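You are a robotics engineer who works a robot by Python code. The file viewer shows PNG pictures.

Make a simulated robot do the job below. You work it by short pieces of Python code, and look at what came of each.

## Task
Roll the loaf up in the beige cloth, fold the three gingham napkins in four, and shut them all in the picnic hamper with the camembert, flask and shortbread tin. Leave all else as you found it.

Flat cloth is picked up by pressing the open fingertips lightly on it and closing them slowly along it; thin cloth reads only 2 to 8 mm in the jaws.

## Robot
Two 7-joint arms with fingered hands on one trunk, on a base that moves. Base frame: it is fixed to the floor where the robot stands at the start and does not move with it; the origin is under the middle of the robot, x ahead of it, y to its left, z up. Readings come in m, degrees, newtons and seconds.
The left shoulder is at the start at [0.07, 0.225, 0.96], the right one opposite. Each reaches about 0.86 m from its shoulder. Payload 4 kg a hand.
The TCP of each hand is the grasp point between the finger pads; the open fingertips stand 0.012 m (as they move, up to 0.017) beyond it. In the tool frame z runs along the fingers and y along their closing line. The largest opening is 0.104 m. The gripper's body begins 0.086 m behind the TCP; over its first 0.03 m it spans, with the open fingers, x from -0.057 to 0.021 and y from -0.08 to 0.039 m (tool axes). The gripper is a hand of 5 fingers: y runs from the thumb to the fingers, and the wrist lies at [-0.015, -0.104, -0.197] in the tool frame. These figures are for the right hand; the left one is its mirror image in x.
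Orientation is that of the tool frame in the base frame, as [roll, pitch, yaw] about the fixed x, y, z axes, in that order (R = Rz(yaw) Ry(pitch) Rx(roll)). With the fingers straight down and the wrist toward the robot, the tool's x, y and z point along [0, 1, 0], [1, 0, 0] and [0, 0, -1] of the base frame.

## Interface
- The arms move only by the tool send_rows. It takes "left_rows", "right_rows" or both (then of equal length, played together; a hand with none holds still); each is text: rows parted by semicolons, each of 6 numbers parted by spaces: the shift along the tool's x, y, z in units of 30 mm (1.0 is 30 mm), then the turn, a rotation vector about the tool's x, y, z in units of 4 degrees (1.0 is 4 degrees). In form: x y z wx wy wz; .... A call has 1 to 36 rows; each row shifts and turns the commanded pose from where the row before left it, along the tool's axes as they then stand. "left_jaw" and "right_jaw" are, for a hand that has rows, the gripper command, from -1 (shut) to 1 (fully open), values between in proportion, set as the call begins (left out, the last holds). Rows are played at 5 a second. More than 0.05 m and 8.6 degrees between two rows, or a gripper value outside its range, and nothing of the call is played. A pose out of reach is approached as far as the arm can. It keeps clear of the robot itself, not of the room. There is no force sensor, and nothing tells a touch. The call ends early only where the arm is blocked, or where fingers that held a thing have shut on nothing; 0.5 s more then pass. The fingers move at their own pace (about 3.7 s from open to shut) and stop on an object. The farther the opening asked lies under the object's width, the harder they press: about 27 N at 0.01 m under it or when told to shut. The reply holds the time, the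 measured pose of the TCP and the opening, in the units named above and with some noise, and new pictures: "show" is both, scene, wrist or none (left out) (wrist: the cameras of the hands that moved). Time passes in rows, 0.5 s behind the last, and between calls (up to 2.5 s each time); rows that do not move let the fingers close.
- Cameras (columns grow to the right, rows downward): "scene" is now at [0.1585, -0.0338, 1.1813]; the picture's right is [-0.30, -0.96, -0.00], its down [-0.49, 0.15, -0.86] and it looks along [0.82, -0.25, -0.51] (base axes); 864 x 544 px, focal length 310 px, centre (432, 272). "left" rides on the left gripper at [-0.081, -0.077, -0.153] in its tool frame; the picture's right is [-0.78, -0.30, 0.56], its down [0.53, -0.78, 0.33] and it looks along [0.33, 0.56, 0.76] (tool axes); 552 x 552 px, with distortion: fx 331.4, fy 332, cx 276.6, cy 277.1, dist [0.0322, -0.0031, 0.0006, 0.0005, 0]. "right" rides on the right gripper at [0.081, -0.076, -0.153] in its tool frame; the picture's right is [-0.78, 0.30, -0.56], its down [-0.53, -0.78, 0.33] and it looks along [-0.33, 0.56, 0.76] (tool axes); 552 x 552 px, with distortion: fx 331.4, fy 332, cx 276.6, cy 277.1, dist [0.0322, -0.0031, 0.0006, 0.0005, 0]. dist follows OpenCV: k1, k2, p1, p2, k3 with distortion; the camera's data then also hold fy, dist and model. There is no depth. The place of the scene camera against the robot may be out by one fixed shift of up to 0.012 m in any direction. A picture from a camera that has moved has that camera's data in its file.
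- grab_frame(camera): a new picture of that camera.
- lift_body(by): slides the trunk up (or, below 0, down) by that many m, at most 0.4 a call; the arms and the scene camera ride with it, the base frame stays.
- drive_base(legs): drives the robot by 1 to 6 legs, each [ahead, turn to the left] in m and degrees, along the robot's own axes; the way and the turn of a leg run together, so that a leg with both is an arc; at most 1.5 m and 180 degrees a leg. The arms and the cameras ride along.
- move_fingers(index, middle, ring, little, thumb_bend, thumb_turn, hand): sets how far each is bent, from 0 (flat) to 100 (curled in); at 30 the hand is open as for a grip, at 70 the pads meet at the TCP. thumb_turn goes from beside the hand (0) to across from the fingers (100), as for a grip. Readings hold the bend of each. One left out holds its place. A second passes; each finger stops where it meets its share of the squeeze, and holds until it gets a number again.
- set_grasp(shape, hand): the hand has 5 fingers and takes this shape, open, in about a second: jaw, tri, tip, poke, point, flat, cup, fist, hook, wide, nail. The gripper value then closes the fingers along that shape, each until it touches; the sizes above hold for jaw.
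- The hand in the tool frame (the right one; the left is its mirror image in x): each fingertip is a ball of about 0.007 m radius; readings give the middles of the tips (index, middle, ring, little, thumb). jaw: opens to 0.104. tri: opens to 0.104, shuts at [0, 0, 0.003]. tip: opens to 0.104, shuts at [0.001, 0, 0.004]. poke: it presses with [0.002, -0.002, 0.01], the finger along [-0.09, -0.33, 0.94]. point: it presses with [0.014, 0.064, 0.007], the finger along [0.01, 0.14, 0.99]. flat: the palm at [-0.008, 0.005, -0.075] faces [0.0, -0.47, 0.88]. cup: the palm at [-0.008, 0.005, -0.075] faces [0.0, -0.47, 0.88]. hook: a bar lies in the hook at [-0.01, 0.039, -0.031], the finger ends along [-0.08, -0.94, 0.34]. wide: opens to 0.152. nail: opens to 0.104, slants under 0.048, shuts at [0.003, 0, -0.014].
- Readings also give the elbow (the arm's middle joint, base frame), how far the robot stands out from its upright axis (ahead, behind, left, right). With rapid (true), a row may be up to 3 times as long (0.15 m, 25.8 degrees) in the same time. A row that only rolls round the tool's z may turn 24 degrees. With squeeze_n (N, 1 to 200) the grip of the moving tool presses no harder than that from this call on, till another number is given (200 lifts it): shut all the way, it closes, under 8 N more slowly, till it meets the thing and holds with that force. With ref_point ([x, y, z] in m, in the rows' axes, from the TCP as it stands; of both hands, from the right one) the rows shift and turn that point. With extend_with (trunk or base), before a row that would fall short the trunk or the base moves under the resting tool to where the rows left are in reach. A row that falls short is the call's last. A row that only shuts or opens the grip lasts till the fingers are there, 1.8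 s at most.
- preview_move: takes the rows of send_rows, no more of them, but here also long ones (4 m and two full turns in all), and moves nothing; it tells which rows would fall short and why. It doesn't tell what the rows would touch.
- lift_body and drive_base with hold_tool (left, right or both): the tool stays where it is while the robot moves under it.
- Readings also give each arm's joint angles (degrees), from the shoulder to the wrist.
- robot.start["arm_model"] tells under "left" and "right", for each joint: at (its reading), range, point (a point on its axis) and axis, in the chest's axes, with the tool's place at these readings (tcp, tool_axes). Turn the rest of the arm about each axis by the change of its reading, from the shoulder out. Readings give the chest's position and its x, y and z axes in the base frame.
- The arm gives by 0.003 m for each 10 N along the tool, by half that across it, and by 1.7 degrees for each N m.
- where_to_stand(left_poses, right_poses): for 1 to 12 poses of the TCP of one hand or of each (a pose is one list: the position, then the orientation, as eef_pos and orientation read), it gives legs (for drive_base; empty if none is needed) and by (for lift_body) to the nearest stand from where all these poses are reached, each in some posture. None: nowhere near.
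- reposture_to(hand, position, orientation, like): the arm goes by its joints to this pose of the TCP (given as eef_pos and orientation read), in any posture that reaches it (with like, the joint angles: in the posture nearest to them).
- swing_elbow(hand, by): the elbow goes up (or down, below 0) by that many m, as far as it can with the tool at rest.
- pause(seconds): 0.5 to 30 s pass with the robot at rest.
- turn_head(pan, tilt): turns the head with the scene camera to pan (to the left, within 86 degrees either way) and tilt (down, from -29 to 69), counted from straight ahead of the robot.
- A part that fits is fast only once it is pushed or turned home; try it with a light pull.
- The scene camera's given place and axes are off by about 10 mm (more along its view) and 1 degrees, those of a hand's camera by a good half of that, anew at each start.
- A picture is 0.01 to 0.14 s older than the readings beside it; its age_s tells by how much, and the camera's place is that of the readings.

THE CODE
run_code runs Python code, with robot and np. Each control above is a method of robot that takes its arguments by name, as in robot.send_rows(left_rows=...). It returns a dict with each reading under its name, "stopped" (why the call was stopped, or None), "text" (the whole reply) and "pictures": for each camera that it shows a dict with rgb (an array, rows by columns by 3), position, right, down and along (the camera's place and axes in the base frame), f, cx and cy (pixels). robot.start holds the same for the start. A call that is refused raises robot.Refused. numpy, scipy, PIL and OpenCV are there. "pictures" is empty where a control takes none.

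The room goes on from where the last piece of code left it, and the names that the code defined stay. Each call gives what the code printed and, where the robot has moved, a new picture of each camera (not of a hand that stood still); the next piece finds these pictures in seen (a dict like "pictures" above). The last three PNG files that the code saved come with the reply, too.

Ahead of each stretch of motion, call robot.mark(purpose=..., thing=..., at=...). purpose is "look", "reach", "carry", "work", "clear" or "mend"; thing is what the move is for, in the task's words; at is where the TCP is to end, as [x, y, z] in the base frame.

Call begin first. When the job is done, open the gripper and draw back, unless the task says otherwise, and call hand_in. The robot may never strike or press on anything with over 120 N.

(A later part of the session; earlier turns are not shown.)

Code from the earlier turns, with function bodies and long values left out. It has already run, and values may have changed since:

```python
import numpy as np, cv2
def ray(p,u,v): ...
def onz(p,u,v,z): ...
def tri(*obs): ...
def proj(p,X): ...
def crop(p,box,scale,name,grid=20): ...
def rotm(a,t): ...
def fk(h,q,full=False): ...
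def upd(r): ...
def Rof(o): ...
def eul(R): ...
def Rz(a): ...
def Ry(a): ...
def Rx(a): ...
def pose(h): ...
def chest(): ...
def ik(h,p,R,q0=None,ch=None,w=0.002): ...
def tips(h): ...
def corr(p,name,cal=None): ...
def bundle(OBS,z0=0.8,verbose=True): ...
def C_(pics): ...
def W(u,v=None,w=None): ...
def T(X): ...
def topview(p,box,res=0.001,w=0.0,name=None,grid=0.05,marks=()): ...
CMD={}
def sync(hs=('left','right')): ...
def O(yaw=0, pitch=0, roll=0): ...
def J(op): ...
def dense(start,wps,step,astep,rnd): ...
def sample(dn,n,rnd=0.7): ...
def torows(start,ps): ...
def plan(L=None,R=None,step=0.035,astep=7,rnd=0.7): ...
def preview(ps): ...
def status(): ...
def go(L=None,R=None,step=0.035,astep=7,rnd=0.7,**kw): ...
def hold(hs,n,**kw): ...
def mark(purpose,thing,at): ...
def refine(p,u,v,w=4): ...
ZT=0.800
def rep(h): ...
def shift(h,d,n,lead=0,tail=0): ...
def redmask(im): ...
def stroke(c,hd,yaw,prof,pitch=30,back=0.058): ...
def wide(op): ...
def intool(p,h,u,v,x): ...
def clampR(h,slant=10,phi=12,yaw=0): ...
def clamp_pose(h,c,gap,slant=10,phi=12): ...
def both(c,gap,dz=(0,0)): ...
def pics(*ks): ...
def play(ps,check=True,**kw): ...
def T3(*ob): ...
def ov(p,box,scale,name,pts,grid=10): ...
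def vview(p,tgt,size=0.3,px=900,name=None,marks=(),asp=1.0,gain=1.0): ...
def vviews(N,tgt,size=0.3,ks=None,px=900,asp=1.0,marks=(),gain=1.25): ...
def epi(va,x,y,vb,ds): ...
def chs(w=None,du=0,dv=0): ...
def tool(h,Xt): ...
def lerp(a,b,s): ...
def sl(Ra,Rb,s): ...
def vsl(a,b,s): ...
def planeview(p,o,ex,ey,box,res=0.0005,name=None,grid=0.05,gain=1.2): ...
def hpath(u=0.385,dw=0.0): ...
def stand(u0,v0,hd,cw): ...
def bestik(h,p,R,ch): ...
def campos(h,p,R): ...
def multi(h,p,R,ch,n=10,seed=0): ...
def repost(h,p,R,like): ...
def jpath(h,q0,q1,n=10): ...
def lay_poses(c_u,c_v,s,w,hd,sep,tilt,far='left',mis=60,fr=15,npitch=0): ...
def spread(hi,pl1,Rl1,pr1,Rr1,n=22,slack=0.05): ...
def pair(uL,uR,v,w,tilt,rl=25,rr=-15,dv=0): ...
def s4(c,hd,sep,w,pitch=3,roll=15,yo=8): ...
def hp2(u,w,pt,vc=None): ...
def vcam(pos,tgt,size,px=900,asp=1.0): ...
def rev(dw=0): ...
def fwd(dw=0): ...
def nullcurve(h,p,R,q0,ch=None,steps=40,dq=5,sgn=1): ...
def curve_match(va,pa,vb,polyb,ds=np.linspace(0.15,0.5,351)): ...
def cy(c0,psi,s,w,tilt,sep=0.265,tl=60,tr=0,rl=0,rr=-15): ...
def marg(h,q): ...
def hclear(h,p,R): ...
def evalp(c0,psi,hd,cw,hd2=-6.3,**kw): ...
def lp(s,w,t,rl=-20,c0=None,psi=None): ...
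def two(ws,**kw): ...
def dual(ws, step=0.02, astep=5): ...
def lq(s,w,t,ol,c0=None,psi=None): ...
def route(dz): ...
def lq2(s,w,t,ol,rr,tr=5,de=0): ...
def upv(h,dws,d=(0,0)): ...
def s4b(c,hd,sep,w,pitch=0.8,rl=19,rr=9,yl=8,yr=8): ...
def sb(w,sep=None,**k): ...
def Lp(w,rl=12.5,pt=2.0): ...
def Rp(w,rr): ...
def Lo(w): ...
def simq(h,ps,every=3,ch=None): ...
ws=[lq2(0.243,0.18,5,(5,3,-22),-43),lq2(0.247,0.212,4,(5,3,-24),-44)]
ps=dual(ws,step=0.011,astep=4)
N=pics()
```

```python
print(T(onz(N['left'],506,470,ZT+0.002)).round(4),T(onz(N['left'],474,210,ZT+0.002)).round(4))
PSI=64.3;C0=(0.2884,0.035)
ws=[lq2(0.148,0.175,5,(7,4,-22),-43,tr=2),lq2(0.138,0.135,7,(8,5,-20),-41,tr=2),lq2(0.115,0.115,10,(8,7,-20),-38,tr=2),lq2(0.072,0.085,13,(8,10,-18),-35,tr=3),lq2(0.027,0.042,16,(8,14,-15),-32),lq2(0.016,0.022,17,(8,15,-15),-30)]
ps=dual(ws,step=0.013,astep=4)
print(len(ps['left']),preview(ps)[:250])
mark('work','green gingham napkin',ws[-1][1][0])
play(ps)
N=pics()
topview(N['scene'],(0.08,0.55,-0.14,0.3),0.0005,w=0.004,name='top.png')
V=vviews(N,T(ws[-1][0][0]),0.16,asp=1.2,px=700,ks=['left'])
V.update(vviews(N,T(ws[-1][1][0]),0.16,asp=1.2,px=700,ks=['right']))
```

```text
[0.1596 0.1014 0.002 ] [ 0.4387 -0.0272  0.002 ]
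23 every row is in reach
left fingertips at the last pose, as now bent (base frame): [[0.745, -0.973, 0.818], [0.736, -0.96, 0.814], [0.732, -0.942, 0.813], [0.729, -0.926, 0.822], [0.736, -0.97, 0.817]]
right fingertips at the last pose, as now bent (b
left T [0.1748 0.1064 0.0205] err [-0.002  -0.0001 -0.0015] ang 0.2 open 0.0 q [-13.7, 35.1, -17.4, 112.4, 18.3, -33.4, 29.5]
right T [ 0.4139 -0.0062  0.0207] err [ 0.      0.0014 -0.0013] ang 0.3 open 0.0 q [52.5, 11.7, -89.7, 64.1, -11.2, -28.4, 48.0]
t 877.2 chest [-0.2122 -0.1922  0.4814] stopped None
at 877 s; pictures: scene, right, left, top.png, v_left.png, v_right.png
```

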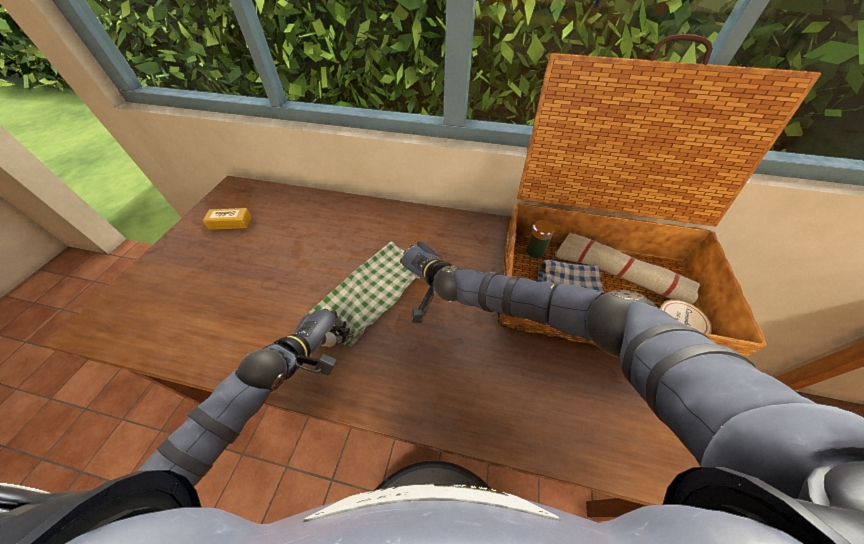

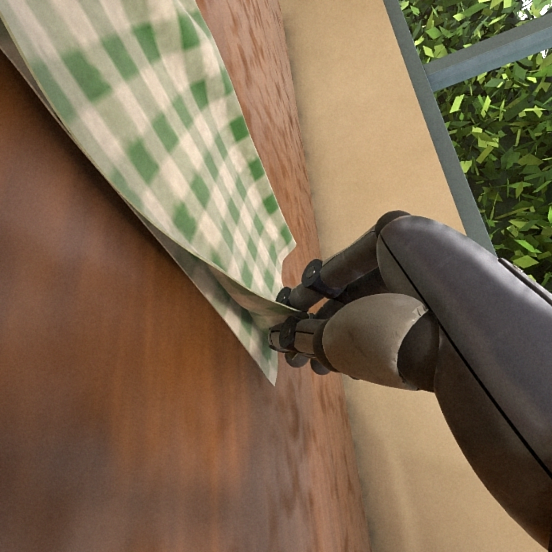

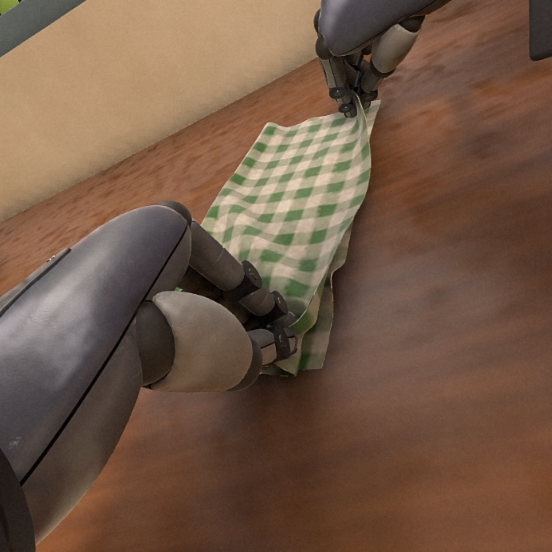

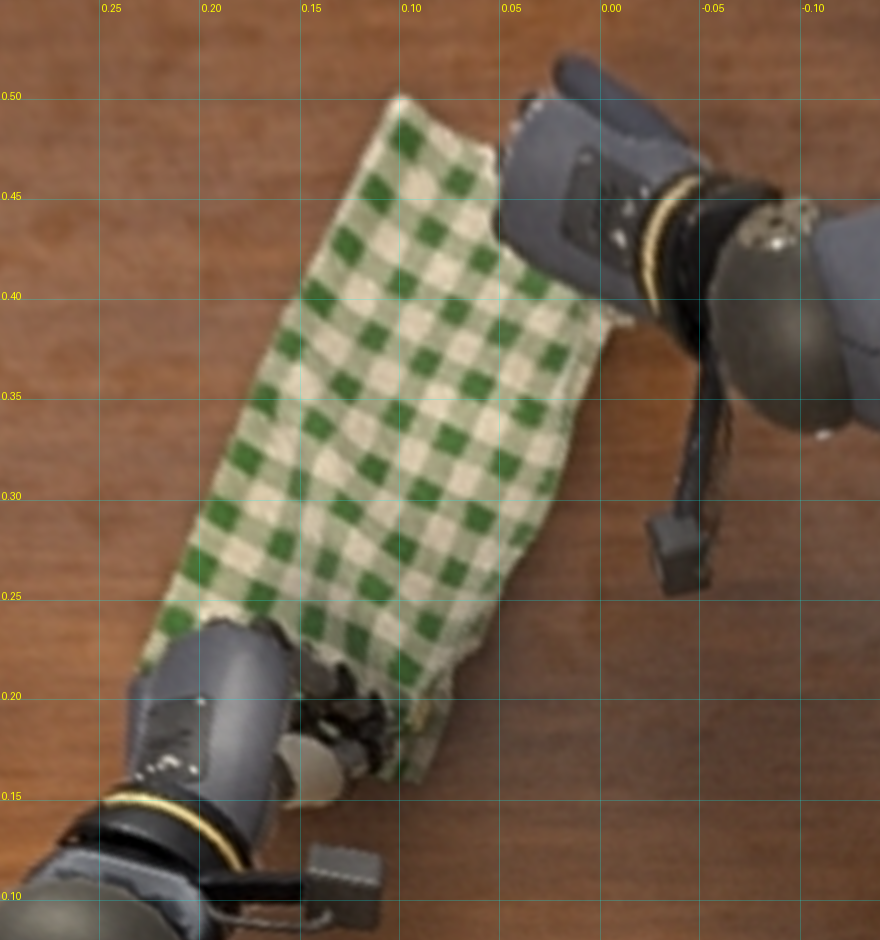

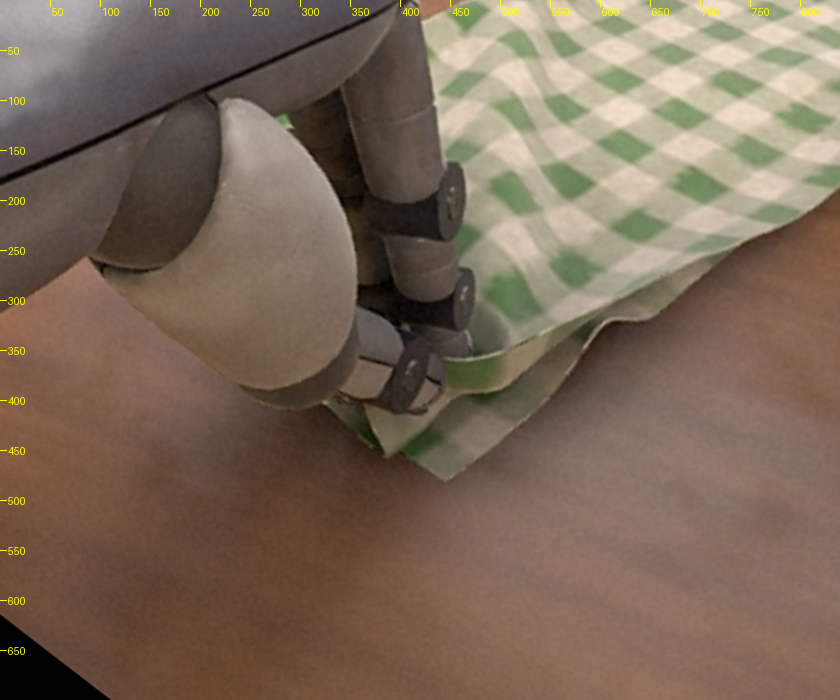

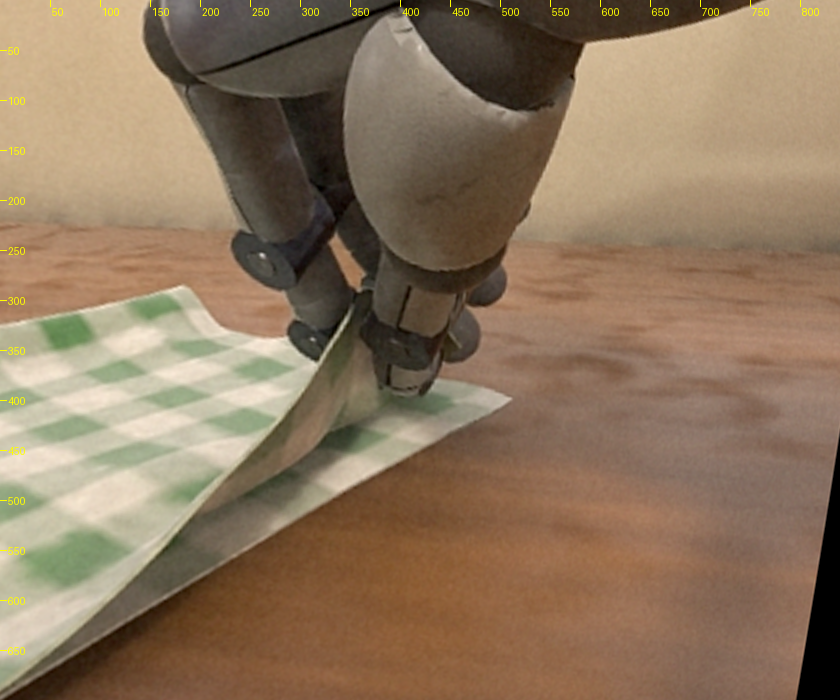

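```python
mark('clear','green gingham napkin',CMD['right'][0]+[0,0,0.09])
dws=[0,0.001,0.002,0.003,0.004,0.008,0.018,0.035,0.055,0.075,0.09]
play({'left':upv('left',dws),'right':upv('right',dws)},jl=0.03,jr=0.03)
N=pics()
topview(N['scene'],(0.08,0.55,-0.14,0.3),0.0005,w=0.004,name='top.png')
topview(N['left'],(0.08,0.55,-0.14,0.3),0.0005,w=0.004,name='topl.png')
topview(N['right'],(0.08,0.55,-0.14,0.3),0.0005,w=0.004,name='topr.png');None
```

```text
left T [0.1752 0.1072 0.1109] err [-0.0017  0.0008 -0.0011] ang 0.2 open 0.0296 q [-11.9, 40.0, -12.6, 126.7, 22.6, -47.8, 33.5]
right T [ 0.4132 -0.0062  0.1116] err [-0.0007  0.0014 -0.0004] ang 0.4 open 0.0296 q [63.0, 17.3, -92.5, 80.0, 3.9, -38.2, 41.4]
t 880.5 chest [-0.2122 -0.1924  0.4804] stopped None
at 881 s; pictures: scene, right, left, top.png, topl.png, topr.png
```

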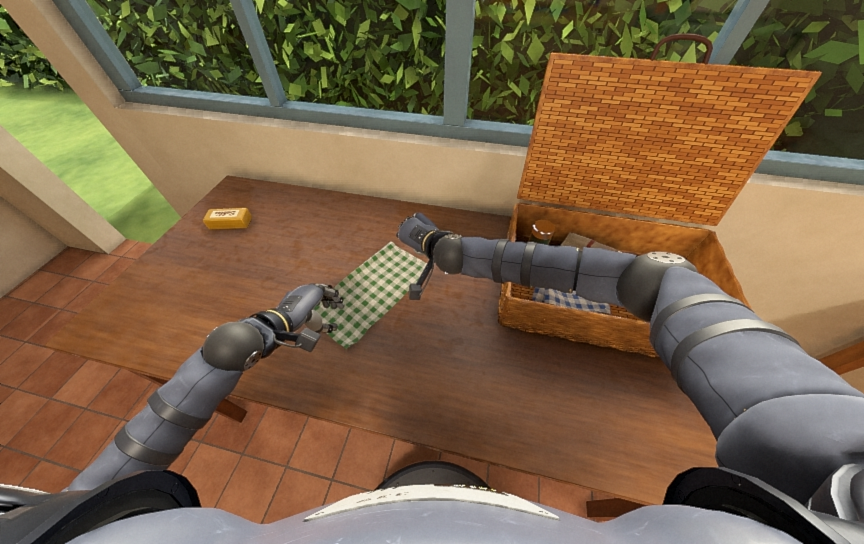

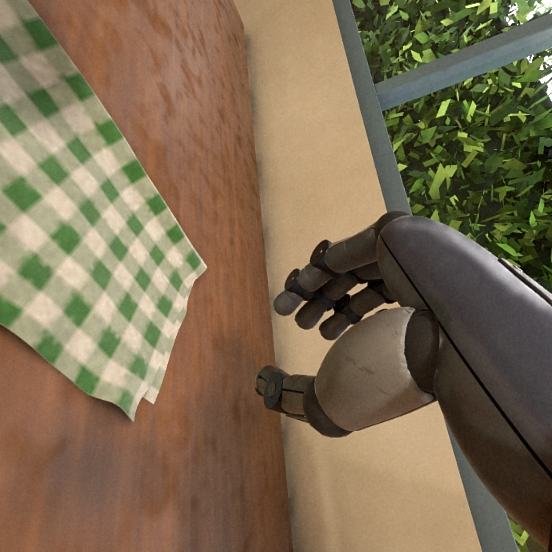

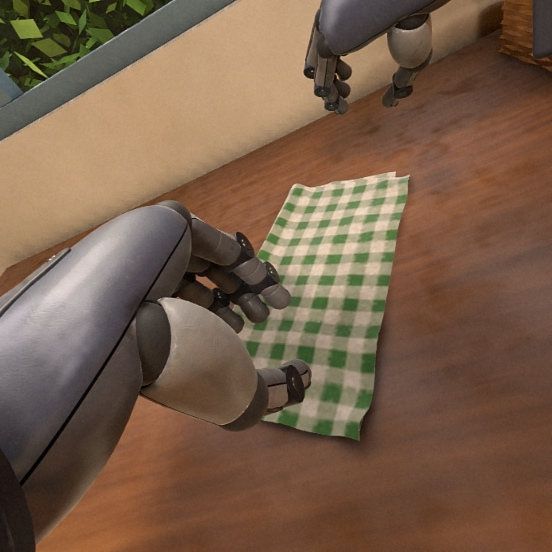

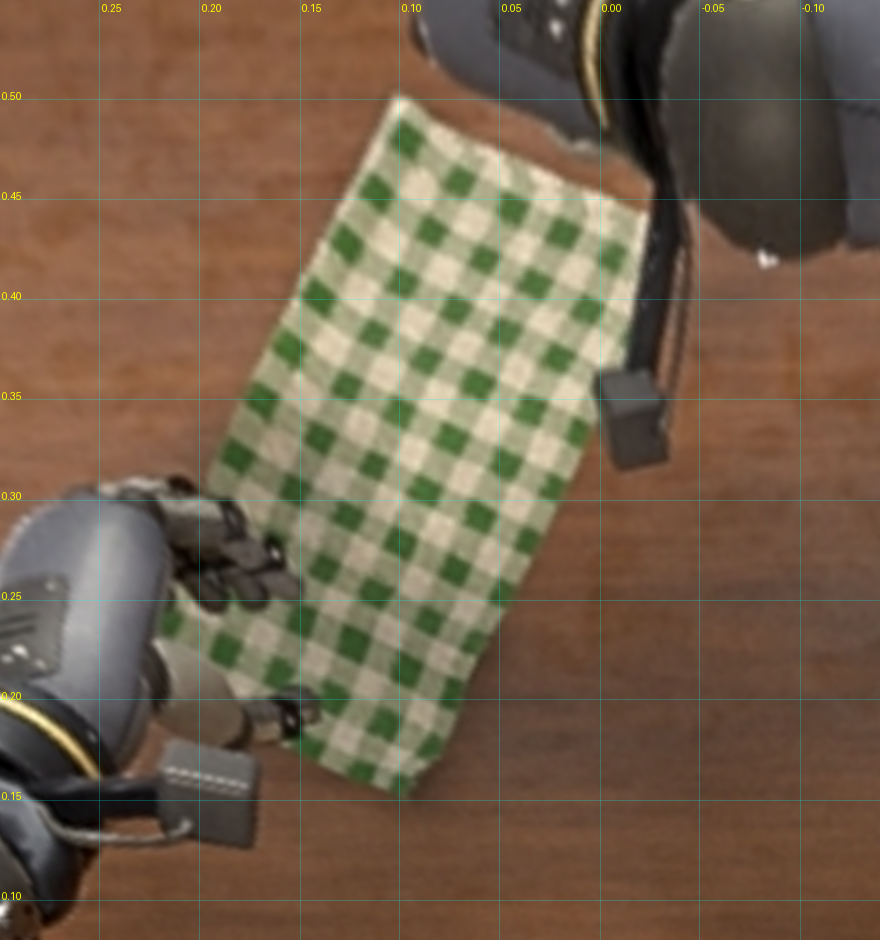

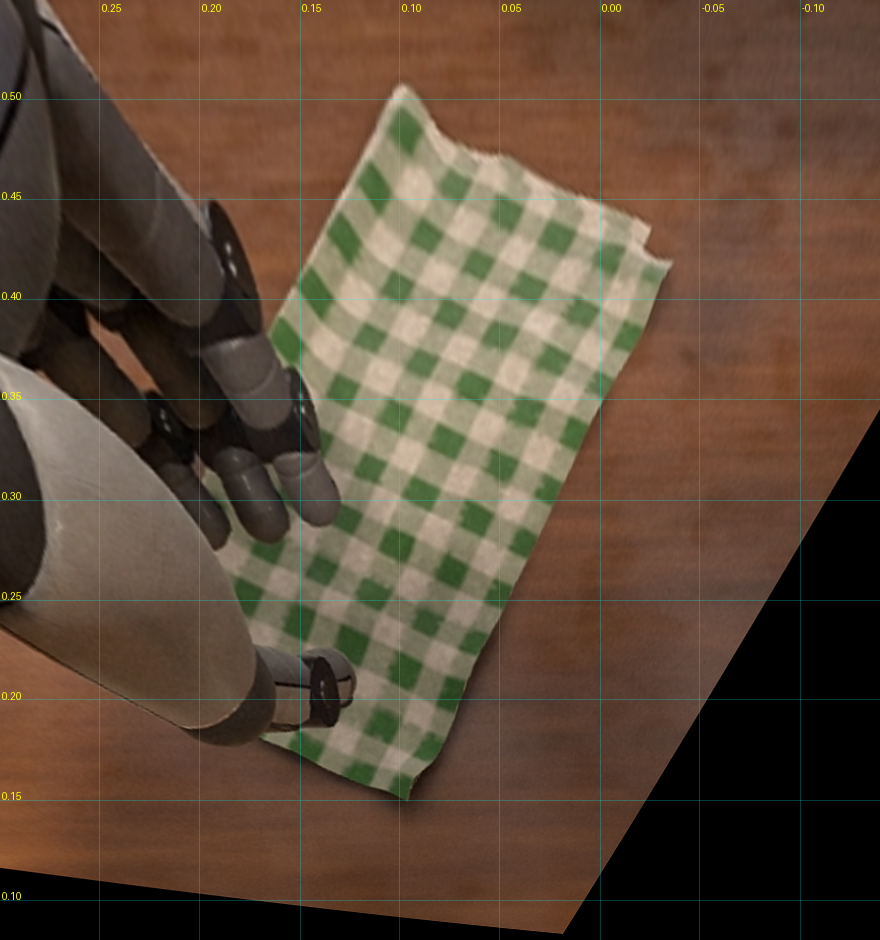

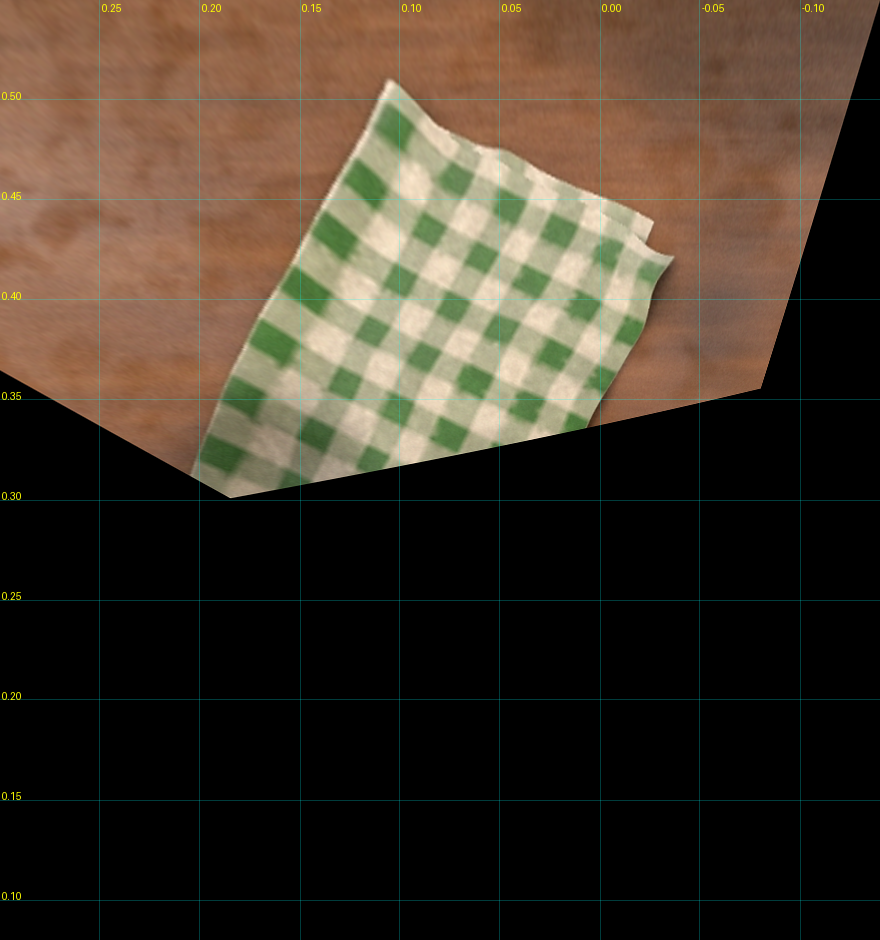

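```python
cc=(0.3225,0.098);HD=-24.8;sp=0.107
def sb(w,sep=None,rl=13.5,rr=16,pitch=2.0): return s4b(cc,HD,sp if sep is None else sep,w,pitch=pitch,rl=rl,rr=rr,yl=7,yr=8)
a=sb(0.012);print('camera gap',np.linalg.norm(campos('left',*a[0])-campos('right',*a[1])))
ps=dual([sb(0.095,0.16),sb(0.045),sb(0.021)],step=0.022,astep=7)
print(len(ps['left']),min(np.linalg.norm(campos('left',*a)-campos('right',*b)) for a,b in zip(ps['left'],ps['right'])))
print(preview(ps)[:200]);simq('left',ps['left'],5);simq('right',ps['right'],5)
```

```text
camera gap 0.050588455640292546
18 0.05058845564029254
every row is in reach
left fingertips at the last pose, as now bent (base frame): [[0.918, -0.929, 0.817], [0.926, -0.914, 0.813], [0.933, -0.898, 0.813], [0.943, -0.883, 0.822], [0.88, -0.903, 0.816]
left 0 [ -6.9  42.1 -15.  123.3  28.2 -47.4  30.4] 0.0 [-0.26  0.25  0.23]
left 5 [ 16.7  44.6 -26.5 102.5  57.4 -49.2   4. ] 0.0 [-0.16  0.28  0.25]
left 10 [ 37.2  34.9 -32.2  73.5  74.6 -62.  -26.6] 0.0 [-0.06  0.26  0.27]
left 15 [ 41.3  27.1 -34.8  57.1  76.5 -62.4 -40.6] 0.0 [-0.02  0.23  0.27]
left 17 [ 41.   25.2 -34.7  52.3  77.1 -60.5 -44.7] 0.0 [-0.02  0.22  0.26]
right 0 [ 60.5  16.6 -89.6  81.4   2.4 -43.5  46.2] 0.0 [ 0.2  -0.4   0.32]
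right 5 [ 50.4   9.2 -79.   84.3  -3.  -67.6  68.2] 0.0 [ 0.16 -0.37  0.27]
right 10 [ 42.1   0.2 -69.5  83.5  -5.7 -85.9  89.7] 0.0 [ 0.12 -0.33  0.24]
right 15 [ 38.7  -7.9 -67.   68.5  -8.2 -81.6 101.7] 0.0 [ 0.1  -0.29  0.23]
right 17 [ 37.8  -8.6 -67.9  64.4  -9.2 -77.9 103.4] 0.0 [ 0.09 -0.28  0.23]
at 881 s; pictures: scene
```

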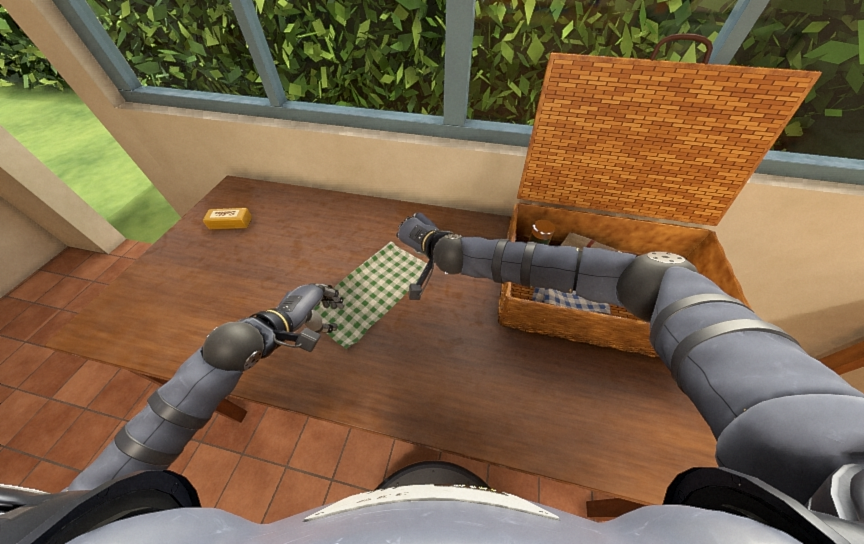

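```python
mark('reach','middle of the folded green napkin',sb(0.012)[1][0])
play(ps,jl=0.095,jr=0.095)
print(T(tips('left')).round(4));print(T(tips('right')).round(4))
N=pics()
mk=[tuple(x[:2]) for h in('left','right') for x in T(tips(h))]
topview(N['scene'],(0.08,0.55,-0.14,0.3),0.0005,w=0.004,name='top.png',marks=mk)
V=vviews(N,[0.3225,0.098,0.0],0.3,asp=1.3,px=800,ks=['left','right'])
```

```text
left T [0.343  0.1478 0.0189] err [-0.0019  0.0013 -0.0021] ang 0.3 open 0.0937 q [41.5, 26.5, -37.6, 52.7, 79.3, -59.2, -43.9]
right T [0.3001 0.0513 0.0197] err [ 0.      0.0019 -0.0013] ang 0.2 open 0.0948 q [48.5, -6.2, -84.8, 64.0, 6.1, -77.9, 115.3]
t 884.7 chest [-0.2122 -0.1923  0.4799] stopped None
[[0.3855 0.1142 0.0179]
 [0.3947 0.1279 0.0144]
 [0.4039 0.1414 0.0145]
 [0.4095 0.1591 0.0262]
 [0.2962 0.176  0.015 ]]
[[ 0.3534  0.0421  0.0195]
 [ 0.3497  0.026   0.0149]
 [ 0.3456  0.0095  0.0144]
 [ 0.3375 -0.0085  0.0274]
 [ 0.2468  0.0678  0.0147]]
at 885 s; pictures: scene, right, left, top.png, v_left.png, v_right.png
```

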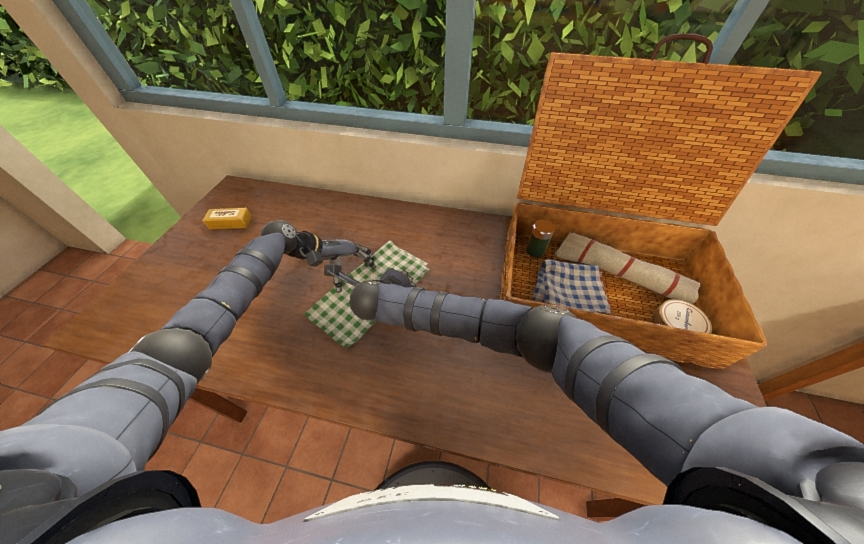

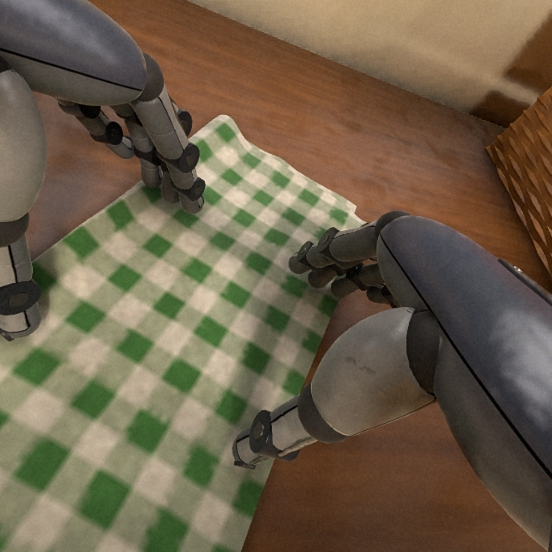

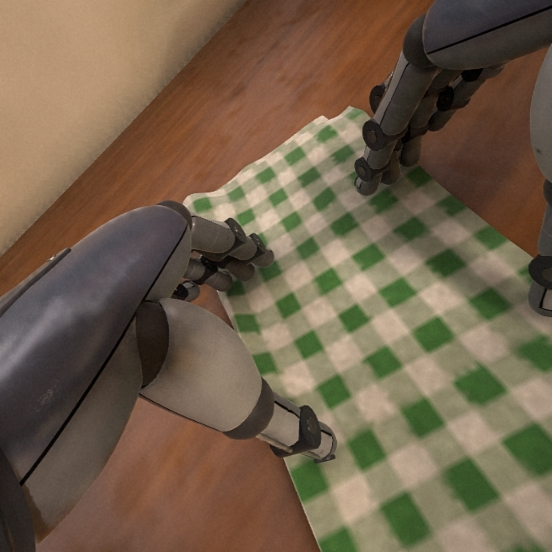

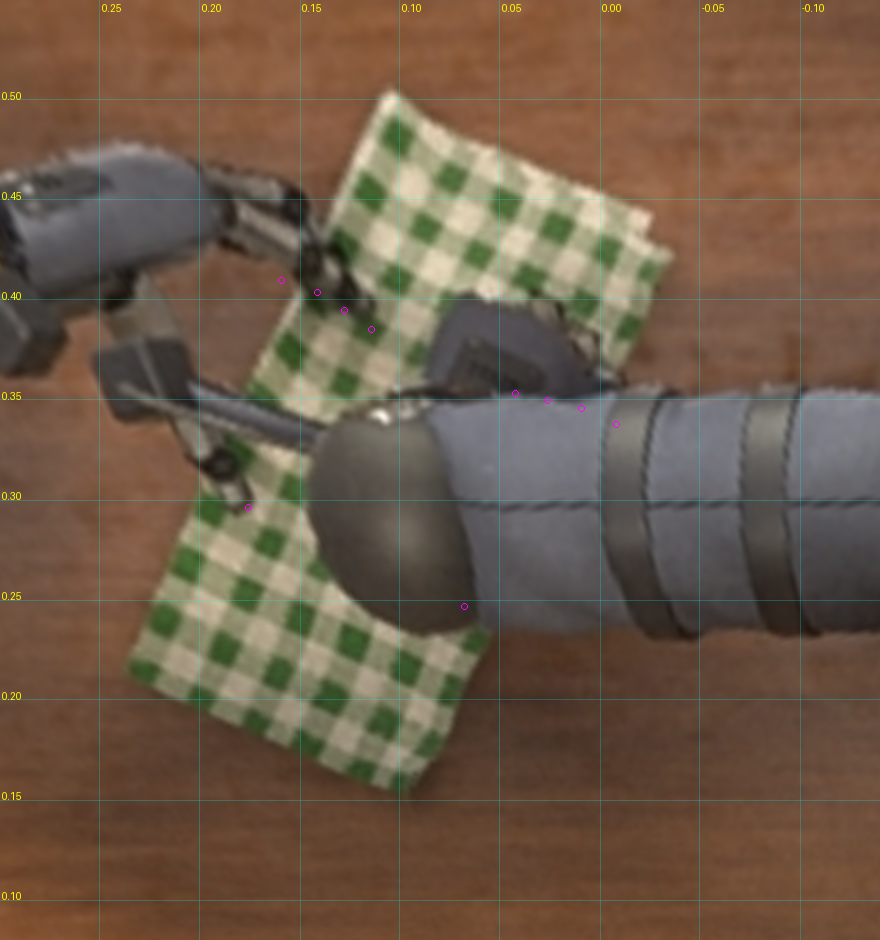

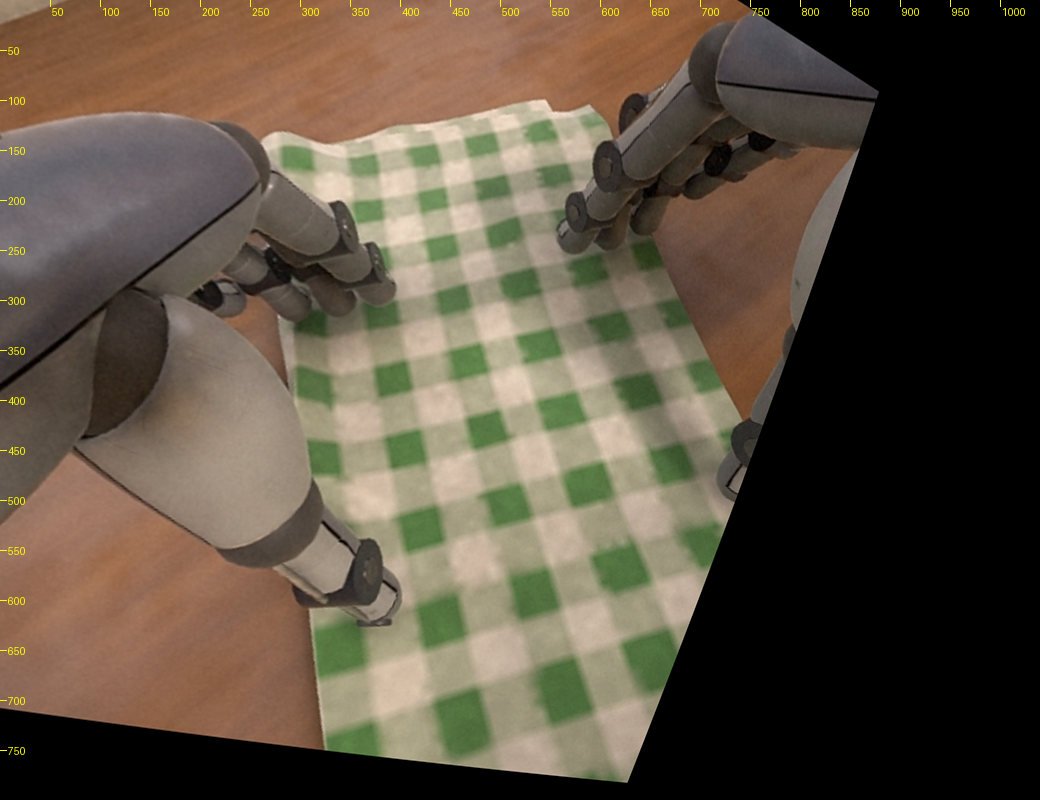

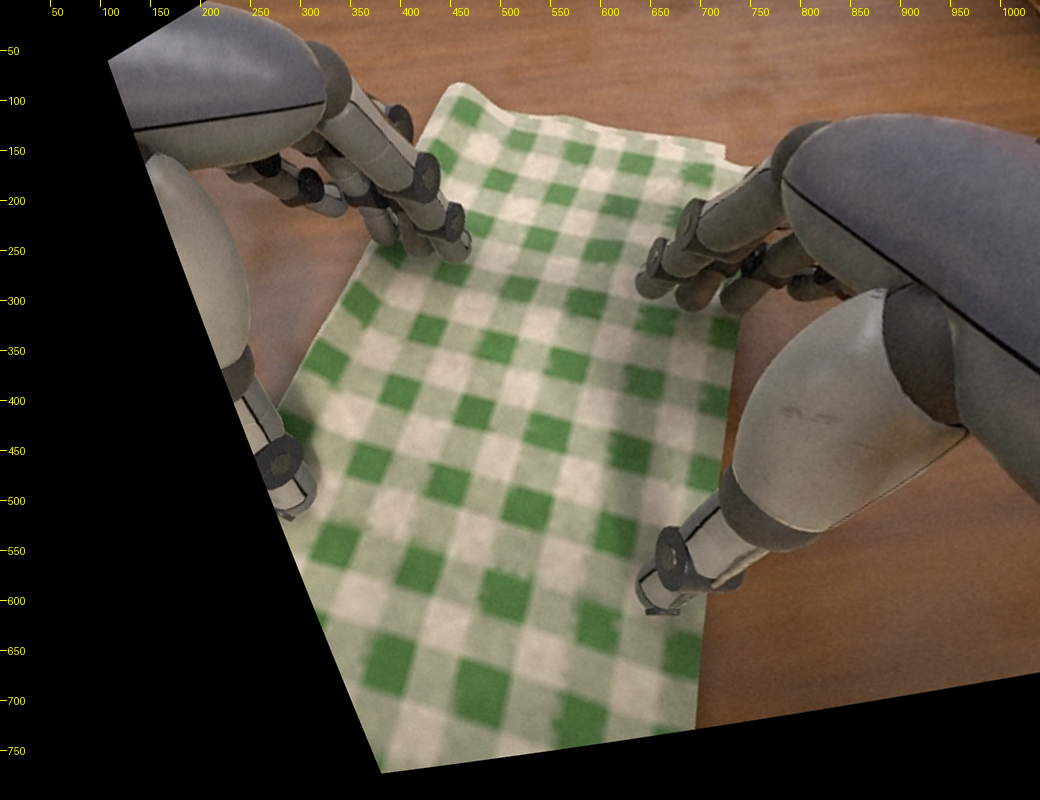

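```python
mark('work','middle of the folded green napkin',sb(0.012)[1][0])
ws=[sb(w) for w in (0.018,0.015,0.013,0.012,0.012)]
play({'left':[a[0] for a in ws],'right':[a[1] for a in ws]},quiet=True)
print(T(tips('left')).round(4));print(T(tips('right')).round(4))
ws=[sb(w) for w in [0.012]*8+list(np.linspace(0.012,0.0138,8))]
play({'left':[a[0] for a in ws],'right':[a[1] for a in ws]},jl=0,jr=0,sq=18)
print(T(tips('left')).round(4));print(T(tips('right')).round(4))
N=pics()
V=vviews(N,[0.3225,0.098,0.02],0.3,asp=1.3,px=800)
```

```text
[[0.3859 0.1139 0.0118]
 [0.3951 0.1275 0.0085]
 [0.4043 0.1411 0.0086]
 [0.4099 0.1587 0.0203]
 [0.2966 0.1756 0.0088]]
[[ 0.3534  0.0419  0.014 ]
 [ 0.351   0.0267  0.0093]
 [ 0.3456  0.0093  0.0088]
 [ 0.3375 -0.0087  0.0218]
 [ 0.2468  0.0675  0.0089]]
left T [0.343  0.1465 0.0157] err [-0.0019 -0.      0.0019] ang 0.2 open 0.0 q [41.5, 25.9, -37.4, 51.7, 79.4, -58.9, -44.9]
right T [0.3001 0.0513 0.0167] err [0.     0.0019 0.0029] ang 0.4 open 0.0 q [48.1, -6.6, -84.8, 63.0, 5.4, -77.1, 115.4]
t 893.2 chest [-0.2136 -0.1934  0.4799] stopped None
[[0.3458 0.1408 0.0123]
 [0.3498 0.1545 0.0101]
 [0.3567 0.1695 0.0103]
 [0.4015 0.1635 0.0192]
 [0.3326 0.1507 0.0129]]
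[[ 0.3034  0.0608  0.016 ]
 [ 0.302   0.0418  0.01  ]
 [ 0.2925  0.0261  0.009 ]
 [ 0.3243 -0.0013  0.0176]
 [ 0.2884  0.0591  0.0138]]
at 893 s; pictures: scene, right, left, v_scene.png, v_left.png, v_right.png
```

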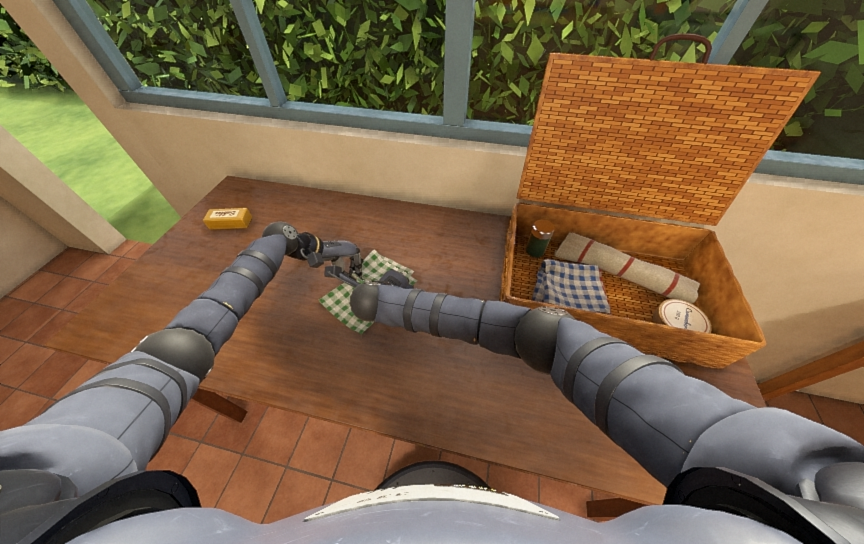

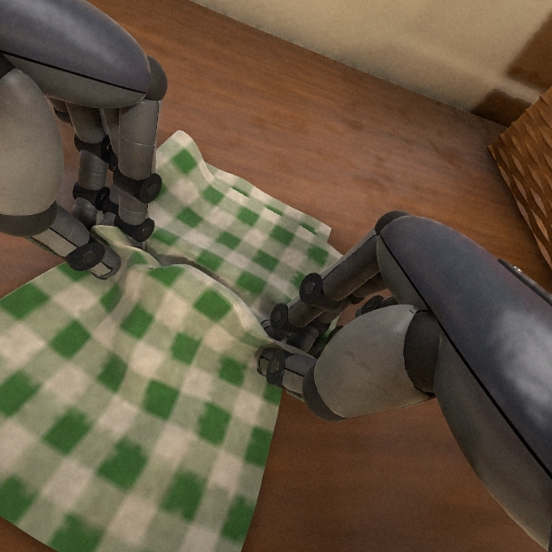

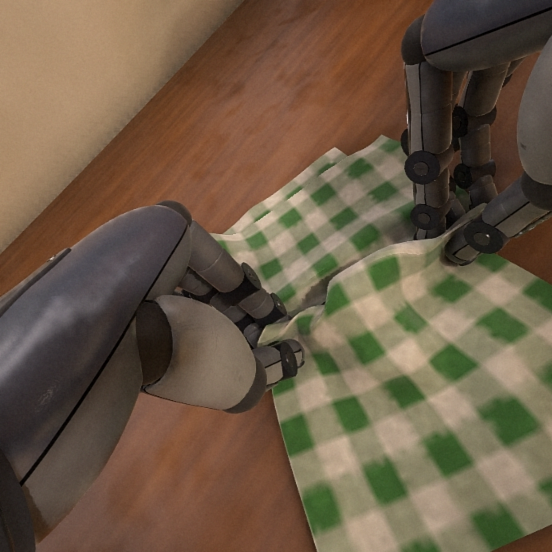

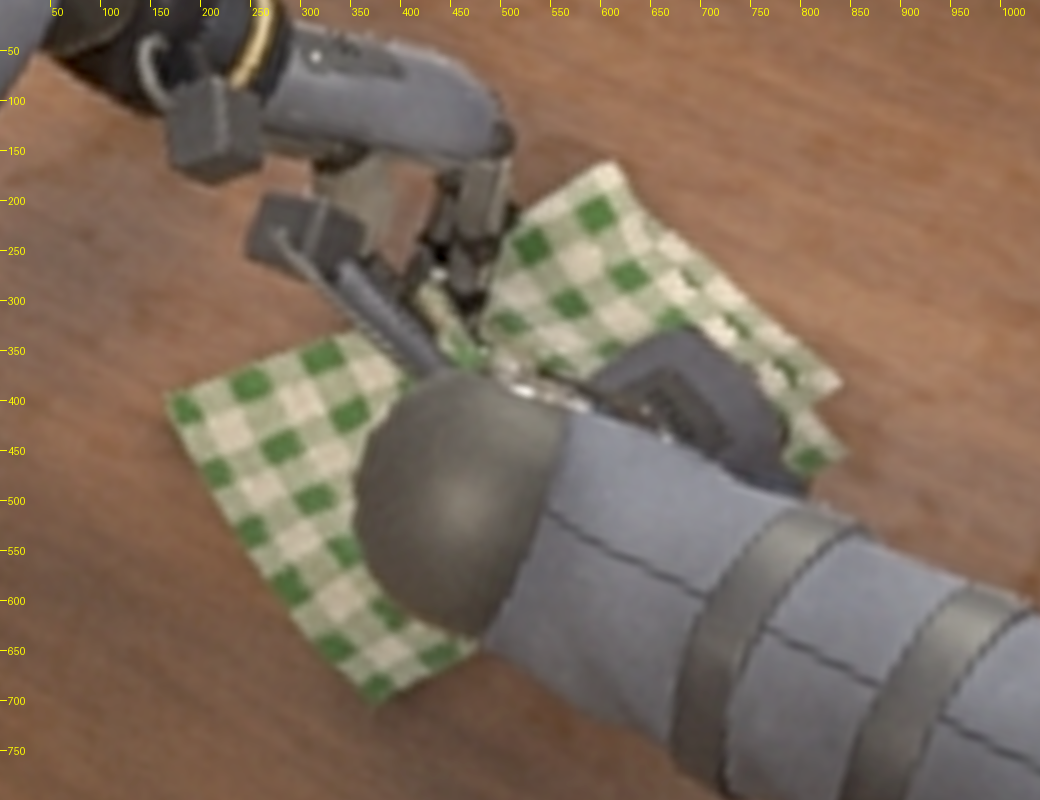

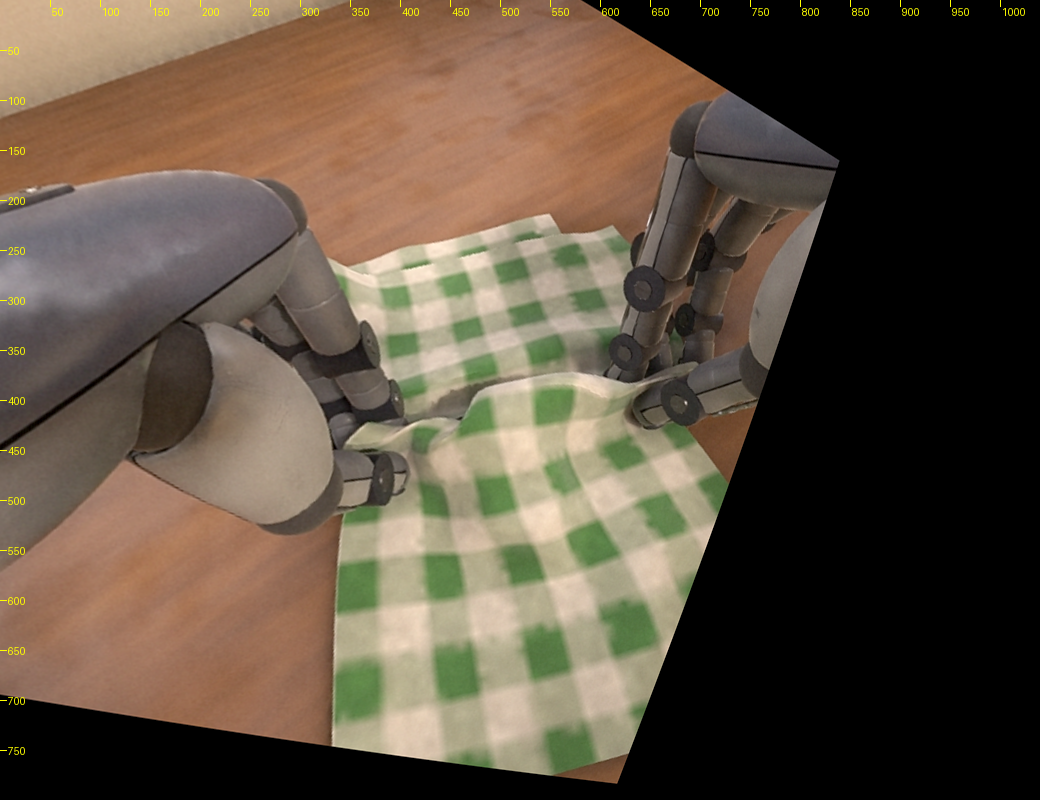

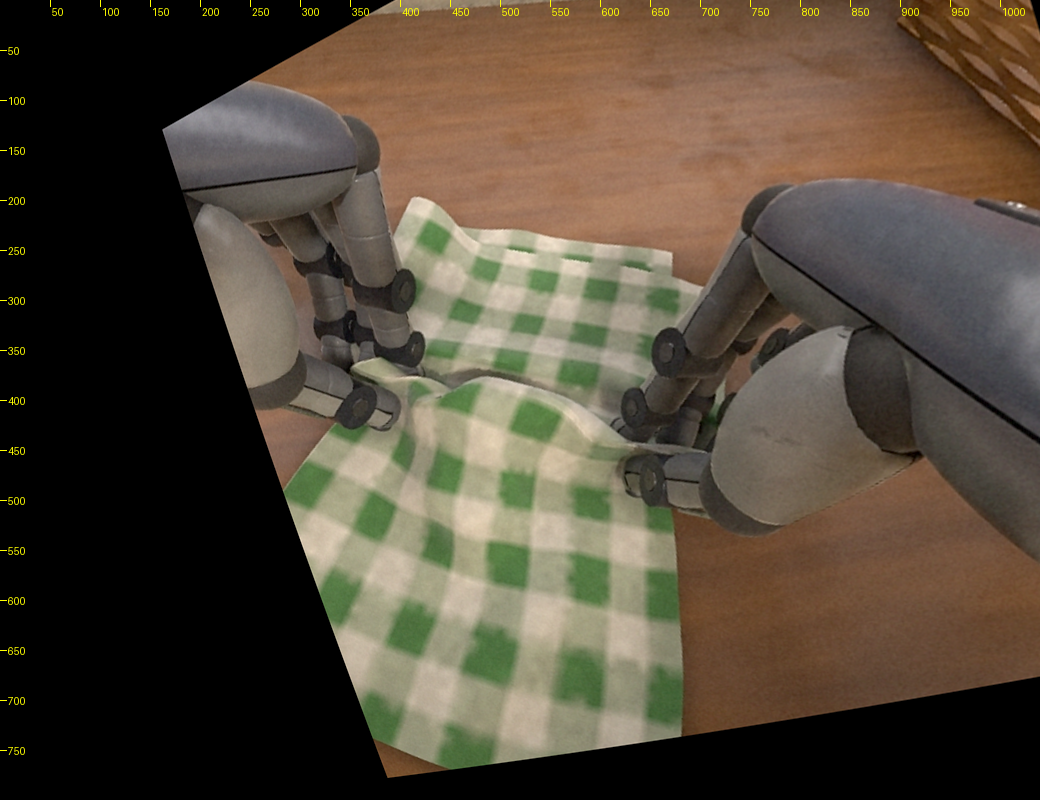

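```python
sp=0.110
c2=(0.3215,0.099)
ws=[s4(c2,HD,0.107,0.05,1,16),s4((0.315,0.09),-20,sp,0.14,0,17),s4((0.30,0.035),-3,sp,0.24,0,17),s4((0.29,-0.02),10,sp,0.29,0,17)]
ps=dual(ws,step=0.016,astep=5)
print(len(ps['left']),min(np.linalg.norm(campos('left',*a)-campos('right',*b)) for a,b in zip(ps['left'],ps['right'])))
mark('work','green gingham napkin',ws[-1][1][0])
play(ps,sq=15)
N=pics()
V=vviews(N,[0.29,-0.02,0.21],0.25,asp=1.2,px=800)
```

```text
22 0.05323268514528207
left T [0.2794 0.0344 0.2878] err [-0.0011  0.0002 -0.0022] ang 0.3 open 0.0 q [48.4, 36.5, -38.3, 115.8, 51.2, -85.7, 47.7]
right T [ 0.299  -0.0734  0.288 ] err [-0.0005  0.0007 -0.002 ] ang 0.3 open 0.0 q [68.0, 28.7, -66.2, 113.7, 45.3, -83.2, 76.4]
t 898.8 chest [-0.2121 -0.1922  0.4806] stopped None
at 899 s; pictures: scene, right, left, v_scene.png, v_left.png, v_right.png
```

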